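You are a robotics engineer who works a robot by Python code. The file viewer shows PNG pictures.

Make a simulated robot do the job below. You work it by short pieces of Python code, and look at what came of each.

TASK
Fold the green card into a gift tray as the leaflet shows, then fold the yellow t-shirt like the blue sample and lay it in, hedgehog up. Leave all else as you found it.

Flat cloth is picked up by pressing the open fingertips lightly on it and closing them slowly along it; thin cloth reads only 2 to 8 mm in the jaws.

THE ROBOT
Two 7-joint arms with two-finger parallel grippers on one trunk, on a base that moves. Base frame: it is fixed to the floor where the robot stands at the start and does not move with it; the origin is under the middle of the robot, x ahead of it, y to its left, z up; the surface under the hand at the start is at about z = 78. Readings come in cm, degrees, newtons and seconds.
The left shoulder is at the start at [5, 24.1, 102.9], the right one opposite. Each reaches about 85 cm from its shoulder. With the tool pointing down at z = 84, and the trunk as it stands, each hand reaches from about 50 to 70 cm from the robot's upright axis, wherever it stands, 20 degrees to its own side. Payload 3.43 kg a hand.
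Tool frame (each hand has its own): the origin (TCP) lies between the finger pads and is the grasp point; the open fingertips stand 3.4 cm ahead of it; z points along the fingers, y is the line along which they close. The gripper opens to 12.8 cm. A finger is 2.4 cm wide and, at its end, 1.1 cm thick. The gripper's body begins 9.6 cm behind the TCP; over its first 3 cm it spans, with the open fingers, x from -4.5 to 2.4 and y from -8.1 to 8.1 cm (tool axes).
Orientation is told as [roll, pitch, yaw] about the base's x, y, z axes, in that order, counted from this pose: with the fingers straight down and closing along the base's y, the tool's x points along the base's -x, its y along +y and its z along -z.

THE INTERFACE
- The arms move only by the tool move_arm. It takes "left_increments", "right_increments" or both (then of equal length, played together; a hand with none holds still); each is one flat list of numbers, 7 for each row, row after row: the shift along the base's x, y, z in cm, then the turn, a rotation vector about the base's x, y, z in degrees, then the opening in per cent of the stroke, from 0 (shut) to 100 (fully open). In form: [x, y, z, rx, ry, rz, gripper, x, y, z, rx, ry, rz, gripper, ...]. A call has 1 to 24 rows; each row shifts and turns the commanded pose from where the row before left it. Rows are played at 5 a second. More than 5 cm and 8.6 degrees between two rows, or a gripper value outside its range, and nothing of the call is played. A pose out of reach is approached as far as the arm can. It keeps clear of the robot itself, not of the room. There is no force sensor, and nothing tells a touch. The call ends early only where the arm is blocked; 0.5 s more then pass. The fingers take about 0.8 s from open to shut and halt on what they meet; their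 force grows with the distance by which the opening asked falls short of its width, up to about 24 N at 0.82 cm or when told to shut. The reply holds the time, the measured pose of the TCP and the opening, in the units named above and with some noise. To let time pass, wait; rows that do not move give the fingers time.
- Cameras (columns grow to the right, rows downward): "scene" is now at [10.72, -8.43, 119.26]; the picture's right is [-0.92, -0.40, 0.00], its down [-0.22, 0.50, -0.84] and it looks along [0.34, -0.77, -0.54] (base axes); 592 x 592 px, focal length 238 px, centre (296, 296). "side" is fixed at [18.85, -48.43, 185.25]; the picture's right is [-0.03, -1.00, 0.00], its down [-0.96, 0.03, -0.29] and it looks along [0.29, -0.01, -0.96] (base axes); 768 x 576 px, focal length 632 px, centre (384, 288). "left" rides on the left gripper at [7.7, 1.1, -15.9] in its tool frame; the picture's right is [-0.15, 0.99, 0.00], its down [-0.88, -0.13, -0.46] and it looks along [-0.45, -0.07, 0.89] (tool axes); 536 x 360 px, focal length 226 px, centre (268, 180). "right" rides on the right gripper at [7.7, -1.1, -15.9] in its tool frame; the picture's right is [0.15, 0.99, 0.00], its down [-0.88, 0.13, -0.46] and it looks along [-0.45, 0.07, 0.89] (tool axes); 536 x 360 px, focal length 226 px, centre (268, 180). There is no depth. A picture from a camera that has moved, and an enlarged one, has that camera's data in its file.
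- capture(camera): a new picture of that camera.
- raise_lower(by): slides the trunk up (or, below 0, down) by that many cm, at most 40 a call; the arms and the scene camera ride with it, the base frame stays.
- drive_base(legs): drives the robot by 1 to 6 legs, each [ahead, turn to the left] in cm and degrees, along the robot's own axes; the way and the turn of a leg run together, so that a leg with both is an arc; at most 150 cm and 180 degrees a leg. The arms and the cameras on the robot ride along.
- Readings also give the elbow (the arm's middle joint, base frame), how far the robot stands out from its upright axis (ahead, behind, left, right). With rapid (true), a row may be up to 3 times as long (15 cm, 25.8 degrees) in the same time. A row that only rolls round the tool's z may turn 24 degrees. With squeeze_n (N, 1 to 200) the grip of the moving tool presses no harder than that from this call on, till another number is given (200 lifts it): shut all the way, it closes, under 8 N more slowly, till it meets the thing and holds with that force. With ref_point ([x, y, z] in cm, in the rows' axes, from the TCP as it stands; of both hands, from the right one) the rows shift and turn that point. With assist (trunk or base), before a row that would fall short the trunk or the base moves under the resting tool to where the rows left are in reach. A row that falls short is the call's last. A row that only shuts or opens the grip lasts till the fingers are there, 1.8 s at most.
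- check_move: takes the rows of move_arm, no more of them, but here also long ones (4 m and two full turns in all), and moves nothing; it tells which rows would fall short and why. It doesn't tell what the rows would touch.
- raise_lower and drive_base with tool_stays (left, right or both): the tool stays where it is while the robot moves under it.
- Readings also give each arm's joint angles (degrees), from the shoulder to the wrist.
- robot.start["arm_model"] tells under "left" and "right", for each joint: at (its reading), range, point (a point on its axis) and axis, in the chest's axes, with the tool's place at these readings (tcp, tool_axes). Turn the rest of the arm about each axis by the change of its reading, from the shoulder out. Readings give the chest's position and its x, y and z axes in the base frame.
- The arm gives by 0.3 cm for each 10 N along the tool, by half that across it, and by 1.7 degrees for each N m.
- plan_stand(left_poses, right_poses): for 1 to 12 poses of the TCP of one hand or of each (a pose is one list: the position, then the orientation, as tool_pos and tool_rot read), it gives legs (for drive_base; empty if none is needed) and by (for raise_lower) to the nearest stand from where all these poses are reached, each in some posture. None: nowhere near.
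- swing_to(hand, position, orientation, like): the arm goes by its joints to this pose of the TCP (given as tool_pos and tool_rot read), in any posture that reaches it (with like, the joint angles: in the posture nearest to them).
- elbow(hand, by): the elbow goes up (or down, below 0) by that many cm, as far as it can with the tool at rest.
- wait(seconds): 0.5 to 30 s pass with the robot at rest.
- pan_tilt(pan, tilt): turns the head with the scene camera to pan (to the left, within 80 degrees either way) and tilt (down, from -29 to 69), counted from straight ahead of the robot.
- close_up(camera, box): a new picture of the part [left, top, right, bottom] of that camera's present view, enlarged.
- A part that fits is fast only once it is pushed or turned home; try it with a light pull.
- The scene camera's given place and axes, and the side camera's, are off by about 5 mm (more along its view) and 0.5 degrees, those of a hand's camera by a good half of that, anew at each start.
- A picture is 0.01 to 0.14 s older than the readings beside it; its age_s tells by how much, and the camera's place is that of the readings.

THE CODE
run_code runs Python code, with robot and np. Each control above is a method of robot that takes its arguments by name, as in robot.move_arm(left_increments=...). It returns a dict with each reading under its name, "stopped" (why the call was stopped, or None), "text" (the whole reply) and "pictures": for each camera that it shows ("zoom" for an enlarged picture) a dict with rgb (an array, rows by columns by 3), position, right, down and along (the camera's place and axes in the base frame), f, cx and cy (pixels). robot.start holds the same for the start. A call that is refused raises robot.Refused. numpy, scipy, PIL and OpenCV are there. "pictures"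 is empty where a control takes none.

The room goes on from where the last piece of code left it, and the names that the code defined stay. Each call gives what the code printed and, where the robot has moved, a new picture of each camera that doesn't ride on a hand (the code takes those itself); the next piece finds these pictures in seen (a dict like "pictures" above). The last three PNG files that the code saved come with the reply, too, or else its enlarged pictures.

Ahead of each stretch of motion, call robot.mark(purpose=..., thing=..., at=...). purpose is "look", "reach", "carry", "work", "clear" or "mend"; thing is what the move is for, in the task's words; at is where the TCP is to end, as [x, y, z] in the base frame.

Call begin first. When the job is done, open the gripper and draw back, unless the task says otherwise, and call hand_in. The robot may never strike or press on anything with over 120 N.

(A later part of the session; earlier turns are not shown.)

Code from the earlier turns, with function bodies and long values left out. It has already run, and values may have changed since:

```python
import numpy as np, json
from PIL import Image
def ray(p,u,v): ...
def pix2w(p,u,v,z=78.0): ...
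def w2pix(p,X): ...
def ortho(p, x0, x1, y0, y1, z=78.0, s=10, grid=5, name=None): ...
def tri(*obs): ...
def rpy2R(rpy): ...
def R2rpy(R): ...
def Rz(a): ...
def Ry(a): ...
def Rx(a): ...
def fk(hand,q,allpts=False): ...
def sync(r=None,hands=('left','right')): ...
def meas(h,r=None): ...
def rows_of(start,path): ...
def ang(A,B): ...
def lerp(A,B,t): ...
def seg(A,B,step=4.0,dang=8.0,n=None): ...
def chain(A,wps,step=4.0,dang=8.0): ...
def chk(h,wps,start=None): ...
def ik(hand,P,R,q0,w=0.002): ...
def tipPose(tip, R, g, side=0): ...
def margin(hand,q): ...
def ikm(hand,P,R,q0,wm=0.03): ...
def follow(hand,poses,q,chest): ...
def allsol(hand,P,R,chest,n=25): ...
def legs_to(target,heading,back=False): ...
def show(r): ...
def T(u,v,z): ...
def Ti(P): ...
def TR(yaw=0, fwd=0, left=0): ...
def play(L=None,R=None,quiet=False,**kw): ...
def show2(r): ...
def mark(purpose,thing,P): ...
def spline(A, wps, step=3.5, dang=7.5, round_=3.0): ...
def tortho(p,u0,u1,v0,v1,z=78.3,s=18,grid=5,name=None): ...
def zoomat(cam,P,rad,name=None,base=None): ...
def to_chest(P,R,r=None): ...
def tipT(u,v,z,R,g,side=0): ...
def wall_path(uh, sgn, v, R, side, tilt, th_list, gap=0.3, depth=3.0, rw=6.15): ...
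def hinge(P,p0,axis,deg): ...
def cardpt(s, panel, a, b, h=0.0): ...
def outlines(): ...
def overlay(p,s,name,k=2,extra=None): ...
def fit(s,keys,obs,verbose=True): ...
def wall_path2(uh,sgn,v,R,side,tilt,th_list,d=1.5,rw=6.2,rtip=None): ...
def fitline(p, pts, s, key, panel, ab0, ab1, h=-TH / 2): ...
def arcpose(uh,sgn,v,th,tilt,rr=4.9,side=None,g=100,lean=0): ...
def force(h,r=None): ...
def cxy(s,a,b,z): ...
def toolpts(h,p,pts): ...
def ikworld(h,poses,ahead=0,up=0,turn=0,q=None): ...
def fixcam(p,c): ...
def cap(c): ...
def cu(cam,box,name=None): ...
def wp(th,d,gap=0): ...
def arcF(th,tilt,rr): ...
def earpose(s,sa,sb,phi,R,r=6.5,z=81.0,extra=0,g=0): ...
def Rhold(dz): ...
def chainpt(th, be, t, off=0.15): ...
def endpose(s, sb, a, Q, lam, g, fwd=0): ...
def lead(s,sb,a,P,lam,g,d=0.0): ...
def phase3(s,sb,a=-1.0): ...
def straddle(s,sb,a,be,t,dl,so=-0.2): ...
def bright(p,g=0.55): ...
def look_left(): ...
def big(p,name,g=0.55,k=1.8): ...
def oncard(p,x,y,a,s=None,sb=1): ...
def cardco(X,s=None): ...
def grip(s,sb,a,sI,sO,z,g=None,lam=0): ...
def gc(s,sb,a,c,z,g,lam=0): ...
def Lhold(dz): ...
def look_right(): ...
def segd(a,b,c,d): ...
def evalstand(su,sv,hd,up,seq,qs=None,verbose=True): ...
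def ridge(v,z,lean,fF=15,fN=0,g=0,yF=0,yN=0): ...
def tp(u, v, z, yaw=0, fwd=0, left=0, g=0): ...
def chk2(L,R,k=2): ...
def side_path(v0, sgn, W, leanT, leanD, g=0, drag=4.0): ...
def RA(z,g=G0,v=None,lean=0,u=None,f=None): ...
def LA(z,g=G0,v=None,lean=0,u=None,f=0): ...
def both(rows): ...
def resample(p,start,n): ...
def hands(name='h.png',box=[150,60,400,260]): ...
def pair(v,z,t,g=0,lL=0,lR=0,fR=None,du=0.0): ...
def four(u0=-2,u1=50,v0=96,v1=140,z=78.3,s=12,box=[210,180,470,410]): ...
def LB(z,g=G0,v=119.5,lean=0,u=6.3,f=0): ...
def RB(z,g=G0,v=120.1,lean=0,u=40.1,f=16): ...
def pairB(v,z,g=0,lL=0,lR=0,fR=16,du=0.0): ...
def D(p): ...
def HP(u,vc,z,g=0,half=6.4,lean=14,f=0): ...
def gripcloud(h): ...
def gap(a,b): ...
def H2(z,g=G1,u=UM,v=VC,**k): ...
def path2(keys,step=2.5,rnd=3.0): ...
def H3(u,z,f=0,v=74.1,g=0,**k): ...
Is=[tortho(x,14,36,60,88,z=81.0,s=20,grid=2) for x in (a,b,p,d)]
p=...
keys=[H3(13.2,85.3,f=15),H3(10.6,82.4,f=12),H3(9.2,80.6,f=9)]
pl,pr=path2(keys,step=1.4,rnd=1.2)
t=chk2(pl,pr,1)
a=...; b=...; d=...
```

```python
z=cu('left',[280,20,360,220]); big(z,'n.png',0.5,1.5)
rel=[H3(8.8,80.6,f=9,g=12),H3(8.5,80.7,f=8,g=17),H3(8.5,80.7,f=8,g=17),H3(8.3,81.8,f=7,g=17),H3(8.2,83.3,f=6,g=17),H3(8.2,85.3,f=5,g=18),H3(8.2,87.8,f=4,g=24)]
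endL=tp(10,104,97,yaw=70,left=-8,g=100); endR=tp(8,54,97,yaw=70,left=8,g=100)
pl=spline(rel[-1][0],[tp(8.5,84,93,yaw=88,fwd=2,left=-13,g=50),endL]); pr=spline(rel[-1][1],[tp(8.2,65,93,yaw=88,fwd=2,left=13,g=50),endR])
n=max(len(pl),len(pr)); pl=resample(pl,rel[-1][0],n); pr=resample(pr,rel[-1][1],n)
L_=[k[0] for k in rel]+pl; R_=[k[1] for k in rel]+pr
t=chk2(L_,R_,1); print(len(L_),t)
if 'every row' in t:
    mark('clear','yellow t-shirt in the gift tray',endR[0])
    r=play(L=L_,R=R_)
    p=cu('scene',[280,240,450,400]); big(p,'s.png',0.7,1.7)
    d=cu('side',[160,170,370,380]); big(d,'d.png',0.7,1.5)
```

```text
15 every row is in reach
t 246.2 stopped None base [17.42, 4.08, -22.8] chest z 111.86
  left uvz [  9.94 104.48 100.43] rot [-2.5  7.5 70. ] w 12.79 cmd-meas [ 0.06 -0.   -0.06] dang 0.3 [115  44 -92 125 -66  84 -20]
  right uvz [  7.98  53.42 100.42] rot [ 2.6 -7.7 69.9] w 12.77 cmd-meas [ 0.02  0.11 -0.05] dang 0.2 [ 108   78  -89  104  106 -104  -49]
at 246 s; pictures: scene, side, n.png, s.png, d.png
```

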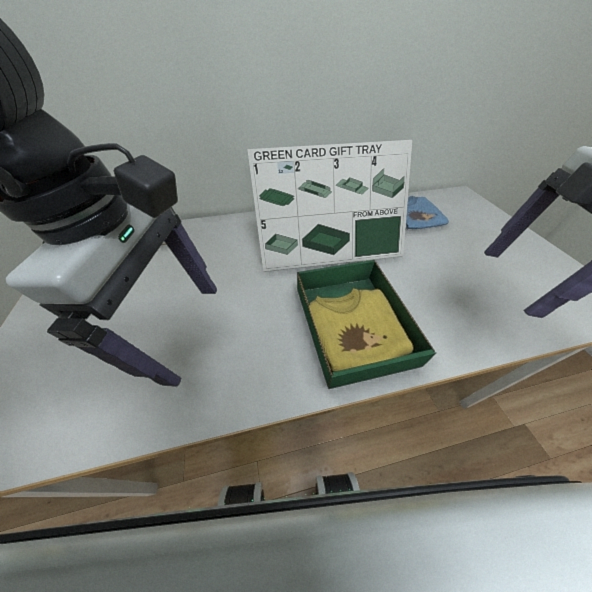

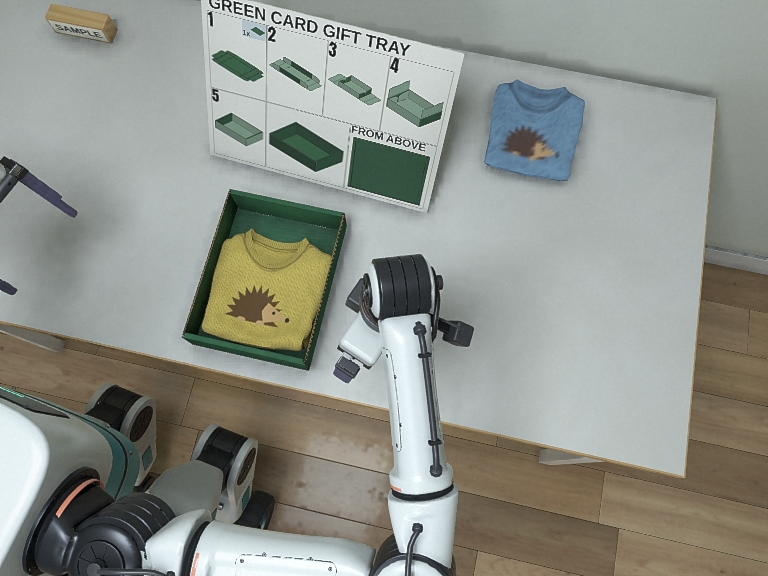

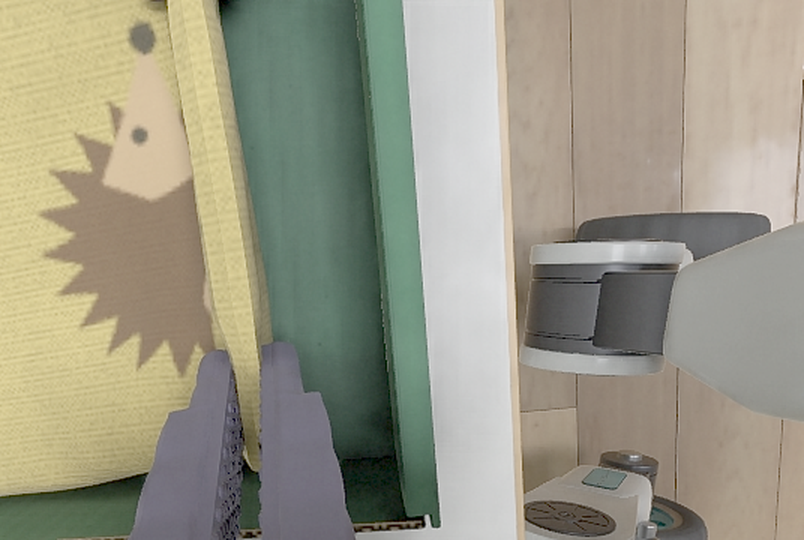

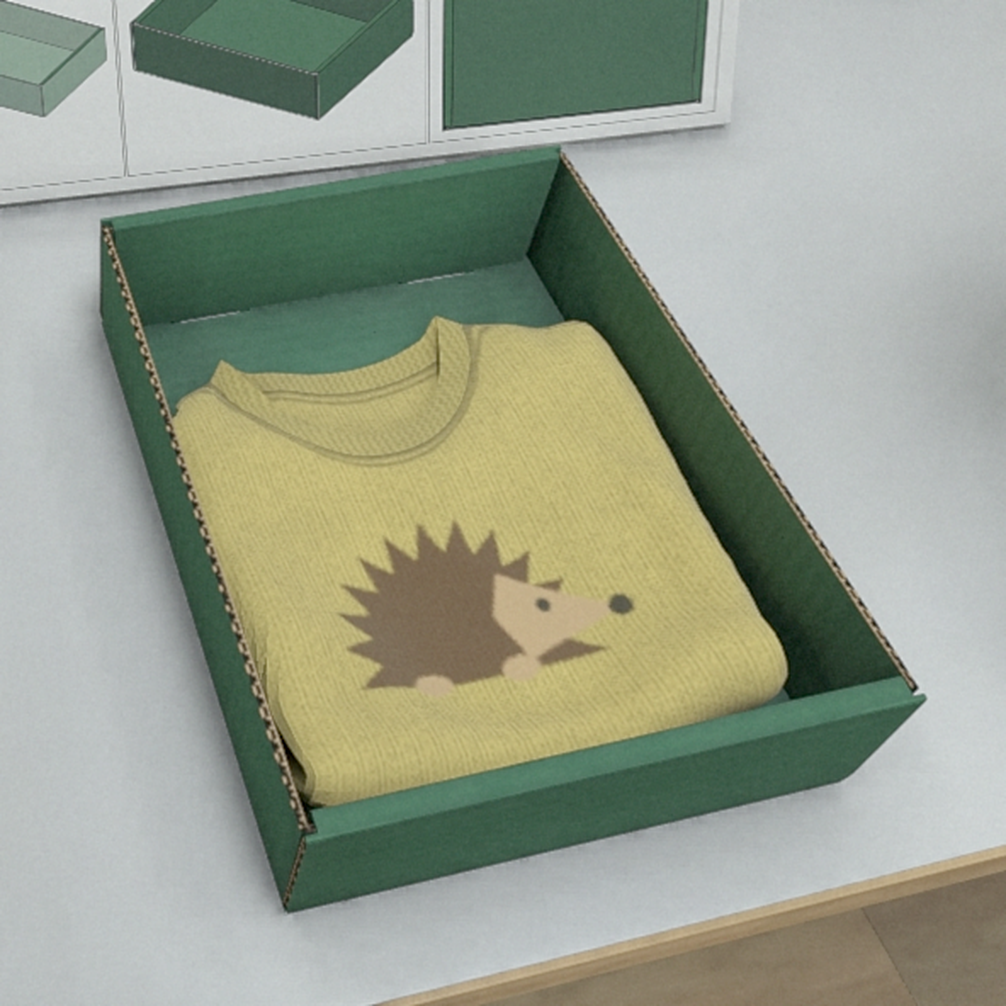

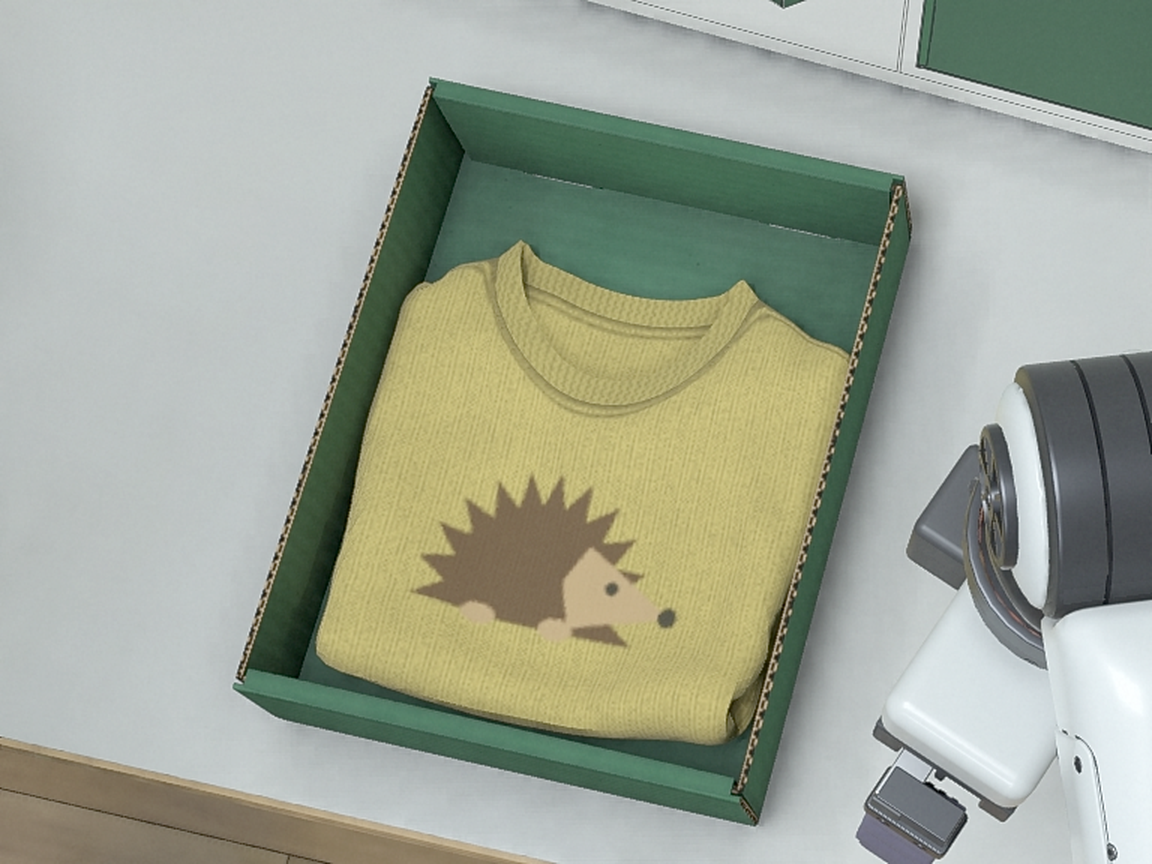

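```python
p=cu('scene',[280,240,450,400]); d=cu('side',[160,170,370,380]); e=cu('side',[460,55,610,205])
def nose(q):
    im=q['rgb'].astype(float); g=im.mean(2); yel=(im[...,0]>1.25*im[...,2])&(im[...,1]>1.2*im[...,2])&(im[...,0]>0.9*im[...,1])&(g>90)
    from scipy import ndimage as ni
    m=ni.binary_fill_holes(ni.binary_closing(yel,iterations=3)); dark=m&(g<0.5*np.median(g[yel]))&(im[...,0]<1.2*im[...,1])
    lab,n=ni.label(dark); out=[(ni.center_of_mass(lab==i+1)[::-1],(lab==i+1).sum()) for i in range(n)]
    return [o for o in out if o[1]>25]
print(nose(p),nose(d))
I1=tortho(d,0,34,60,88,z=80.3,s=20,grid=2); I2=tortho(e,41,75,19.5,47.5,z=80,s=20,grid=2); I3=tortho(p,0,34,60,88,z=80.3,s=20,grid=2)
Image.fromarray(np.hstack([np.array(I1),np.array(I3),np.array(I2)])).save('o.png')
s0=robot.start['pictures']['side']['rgb']; s1=cap('side')['rgb']
Image.fromarray(np.vstack([s0,s1])).save('cmp.png')
```

```text
[((np.float64(364.7628865979381), np.float64(355.2474226804124)), np.int64(97))] [((np.float64(349.34065934065933), np.float64(183.2967032967033)), np.int64(91)), ((np.float64(407.35483870967744), np.float64(392.48387096774195)), np.int64(31)), ((np.float64(444.05434782608694), np.float64(411.89130434782606)), np.int64(92))]
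at 246 s; pictures: o.png, cmp.png
```

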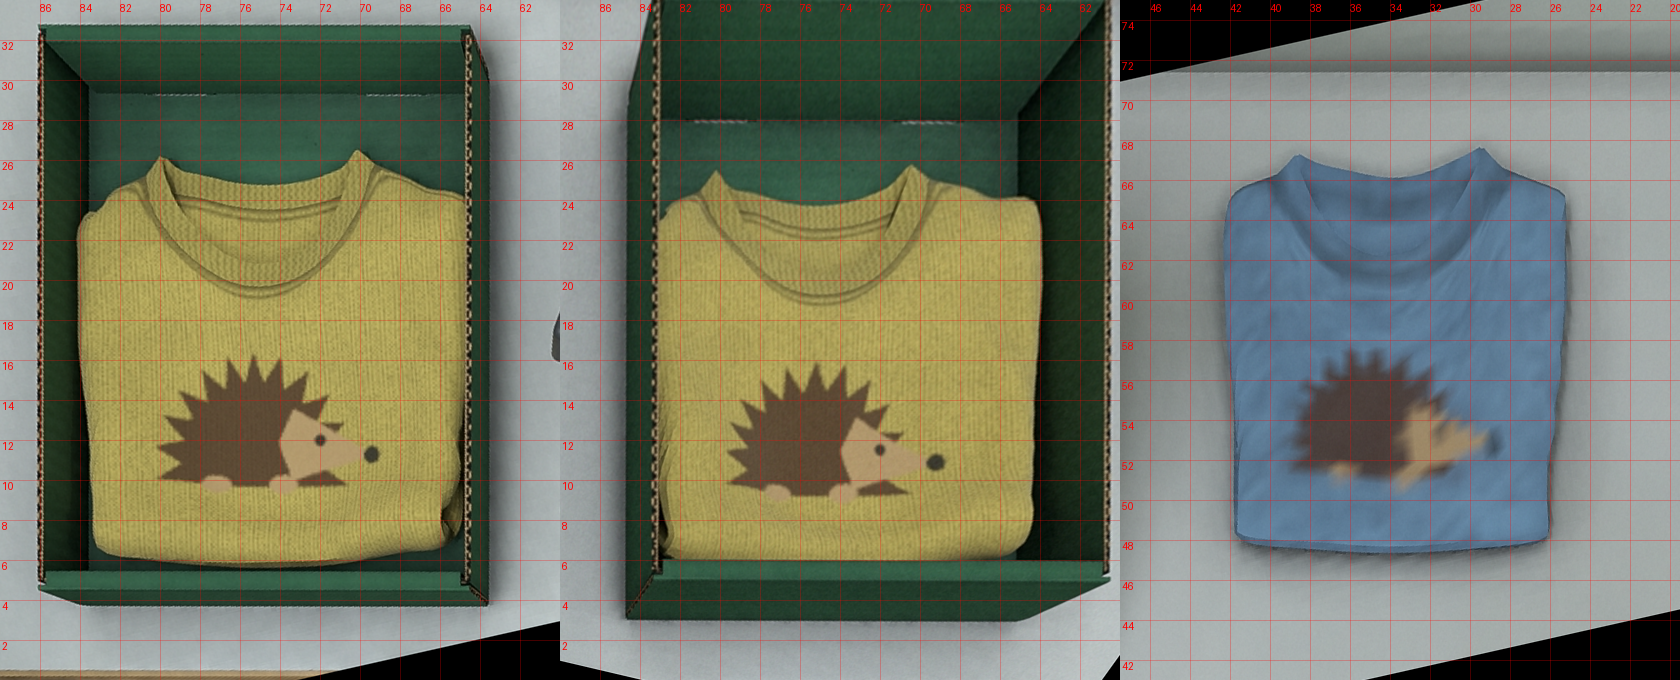

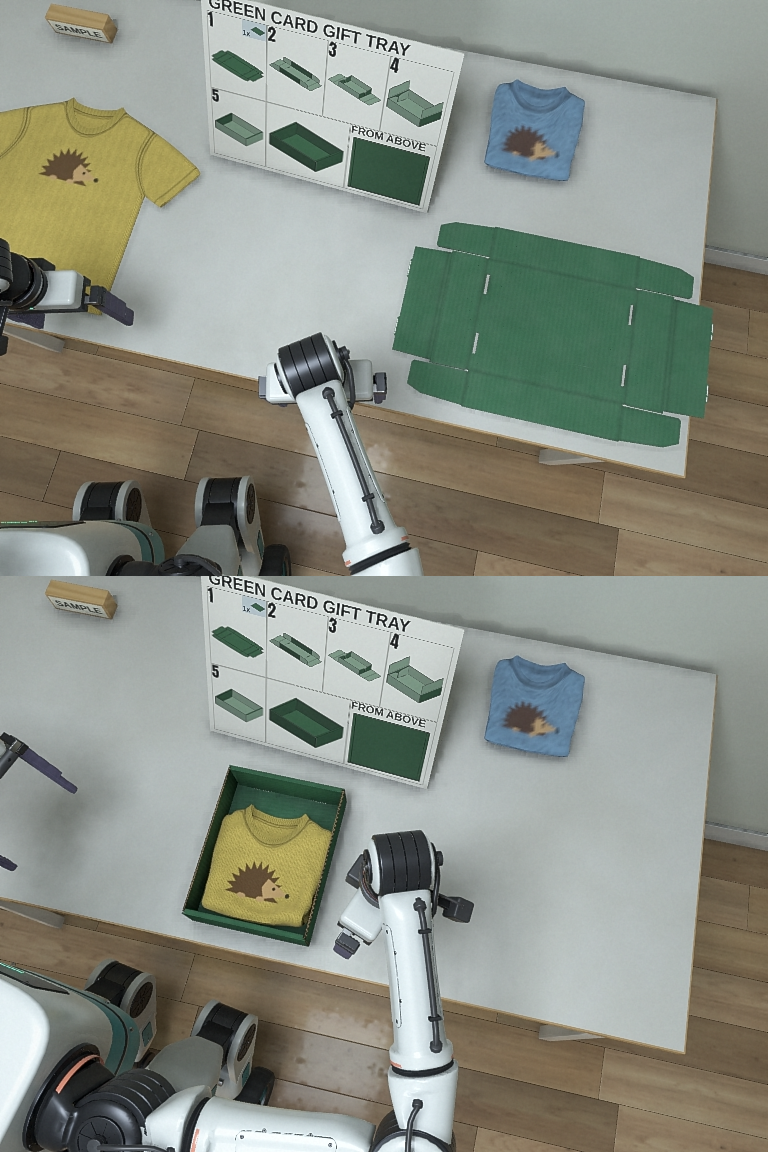

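```python
def ray(q,px): 
    v=np.array(q['along'])+np.array(q['right'])*(px[0]-q['cx'])/q['f']+np.array(q['down'])*(px[1]-q['cy'])/q['f']; return np.array(q['position'],float),v/np.linalg.norm(v)
def tri2(a,b):
    A=sum(np.eye(3)-np.outer(v,v) for o,v in (a,b)); B=sum((np.eye(3)-np.outer(v,v))@o for o,v in (a,b)); return Ti(np.linalg.solve(A,B))
print('nose',tri2(ray(p,(364.8,355.2)),ray(d,(444.05,411.9))))
print('collar L',tri2(ray(p,(221/1.7,360/1.7)),ray(d,(521/1.5,240/1.5))),'collar R',tri2(ray(p,(437/1.7,317/1.7)),ray(d,(742/1.5,280/1.5))))
print('spike',tri2(ray(p,(420/1.7,521/1.7)),ray(d,(532/1.5,475/1.5))))
print('rim',tri2(ray(p,(102/1.7,219/1.7)),ray(d,(431/1.5,78/1.5))))
a=cap('left'); b=cap('right')
im=np.vstack([bright(a,0.7)['rgb'],bright(b,0.7)['rgb']]); Image.fromarray(im).resize((964,1296),Image.LANCZOS).save('h.png')
q=cu('scene',[355,270,430,370]); big(q,'s.png',0.55,1.6)
q=cu('side',[185,215,265,345]); big(q,'d.png',0.55,1.6)
```

```text
nose [11.05 69.34 80.42]
collar L [26.25 80.08 79.59] collar R [26.47 70.17 79.66]
spike [15.26 75.91 82.14]
rim [30.79 84.27 84.61]
at 246 s; pictures: h.png, s.png, d.png
```

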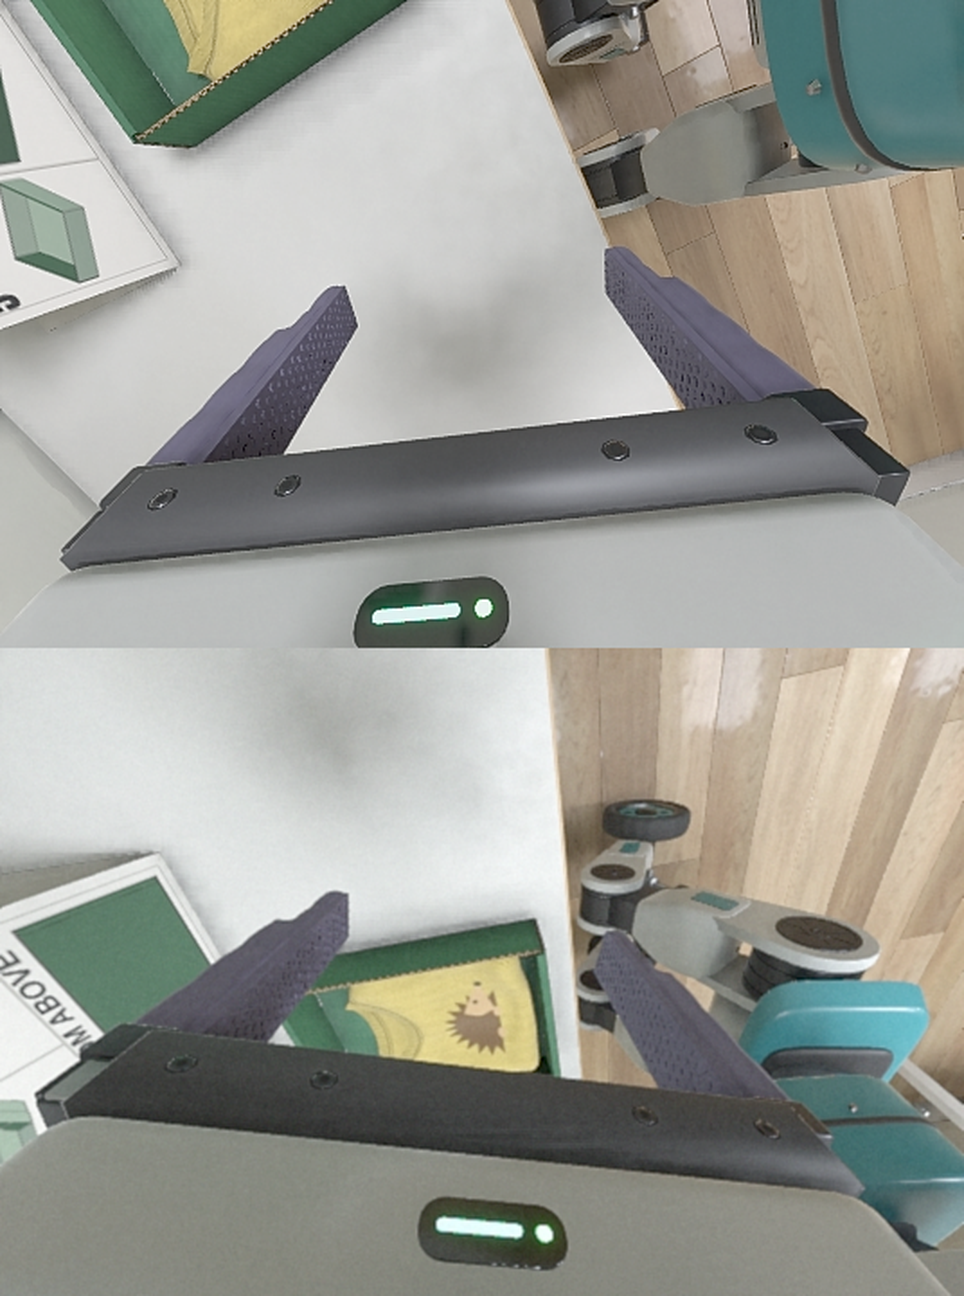

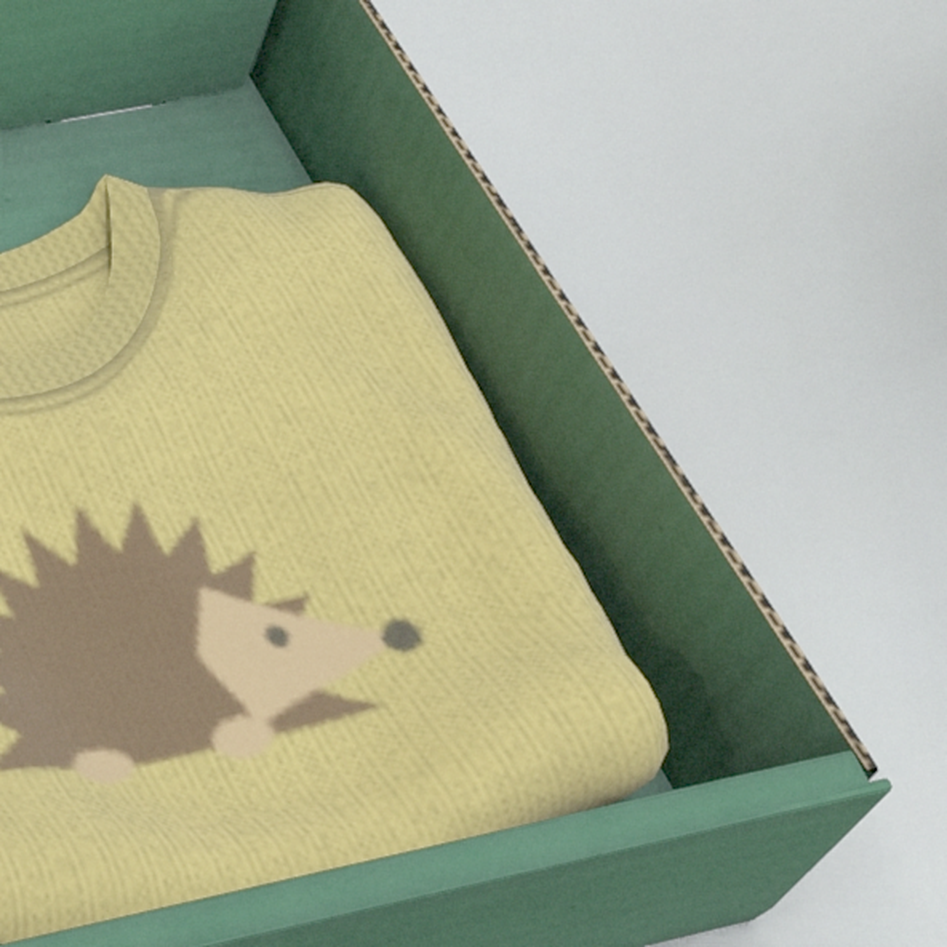

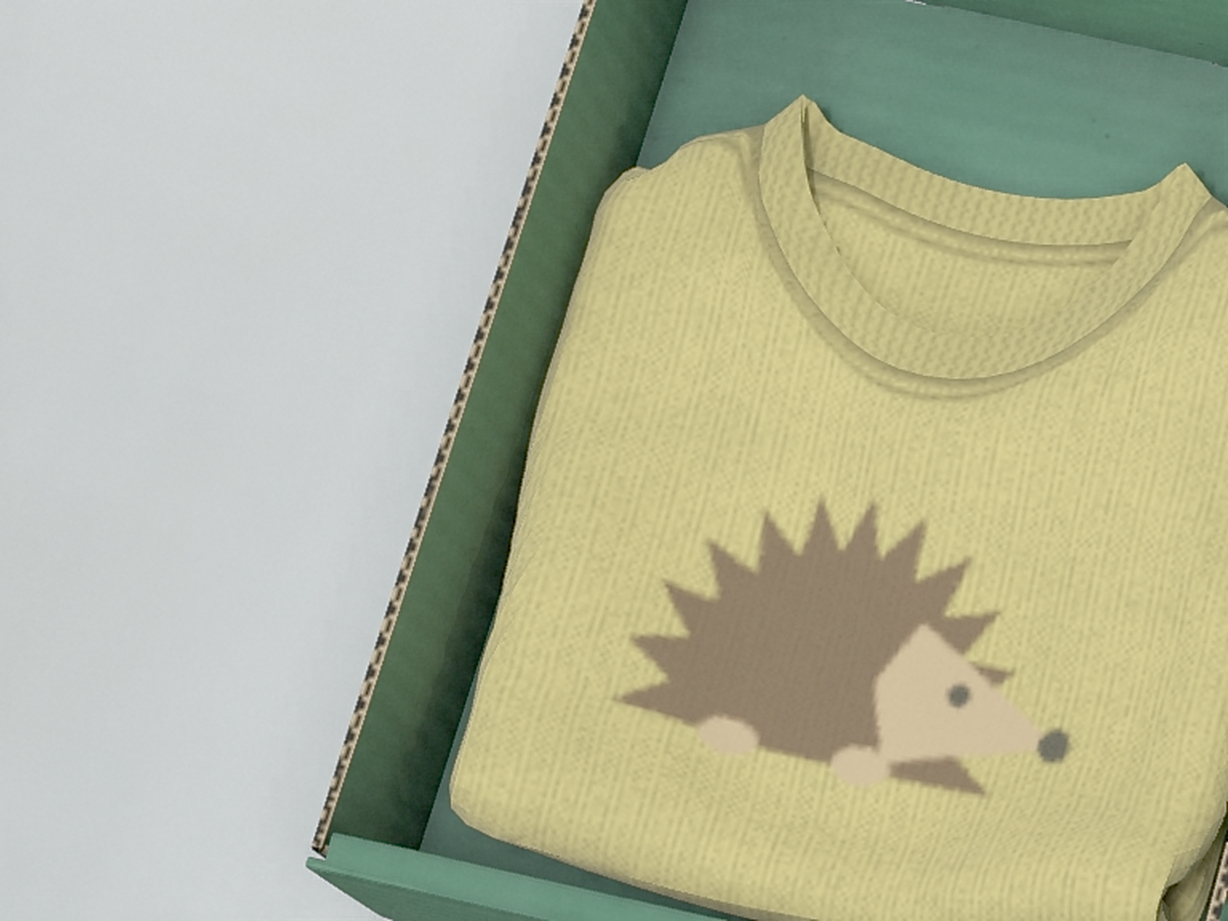

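Request:
hand_in()

```text
Handed in.
```

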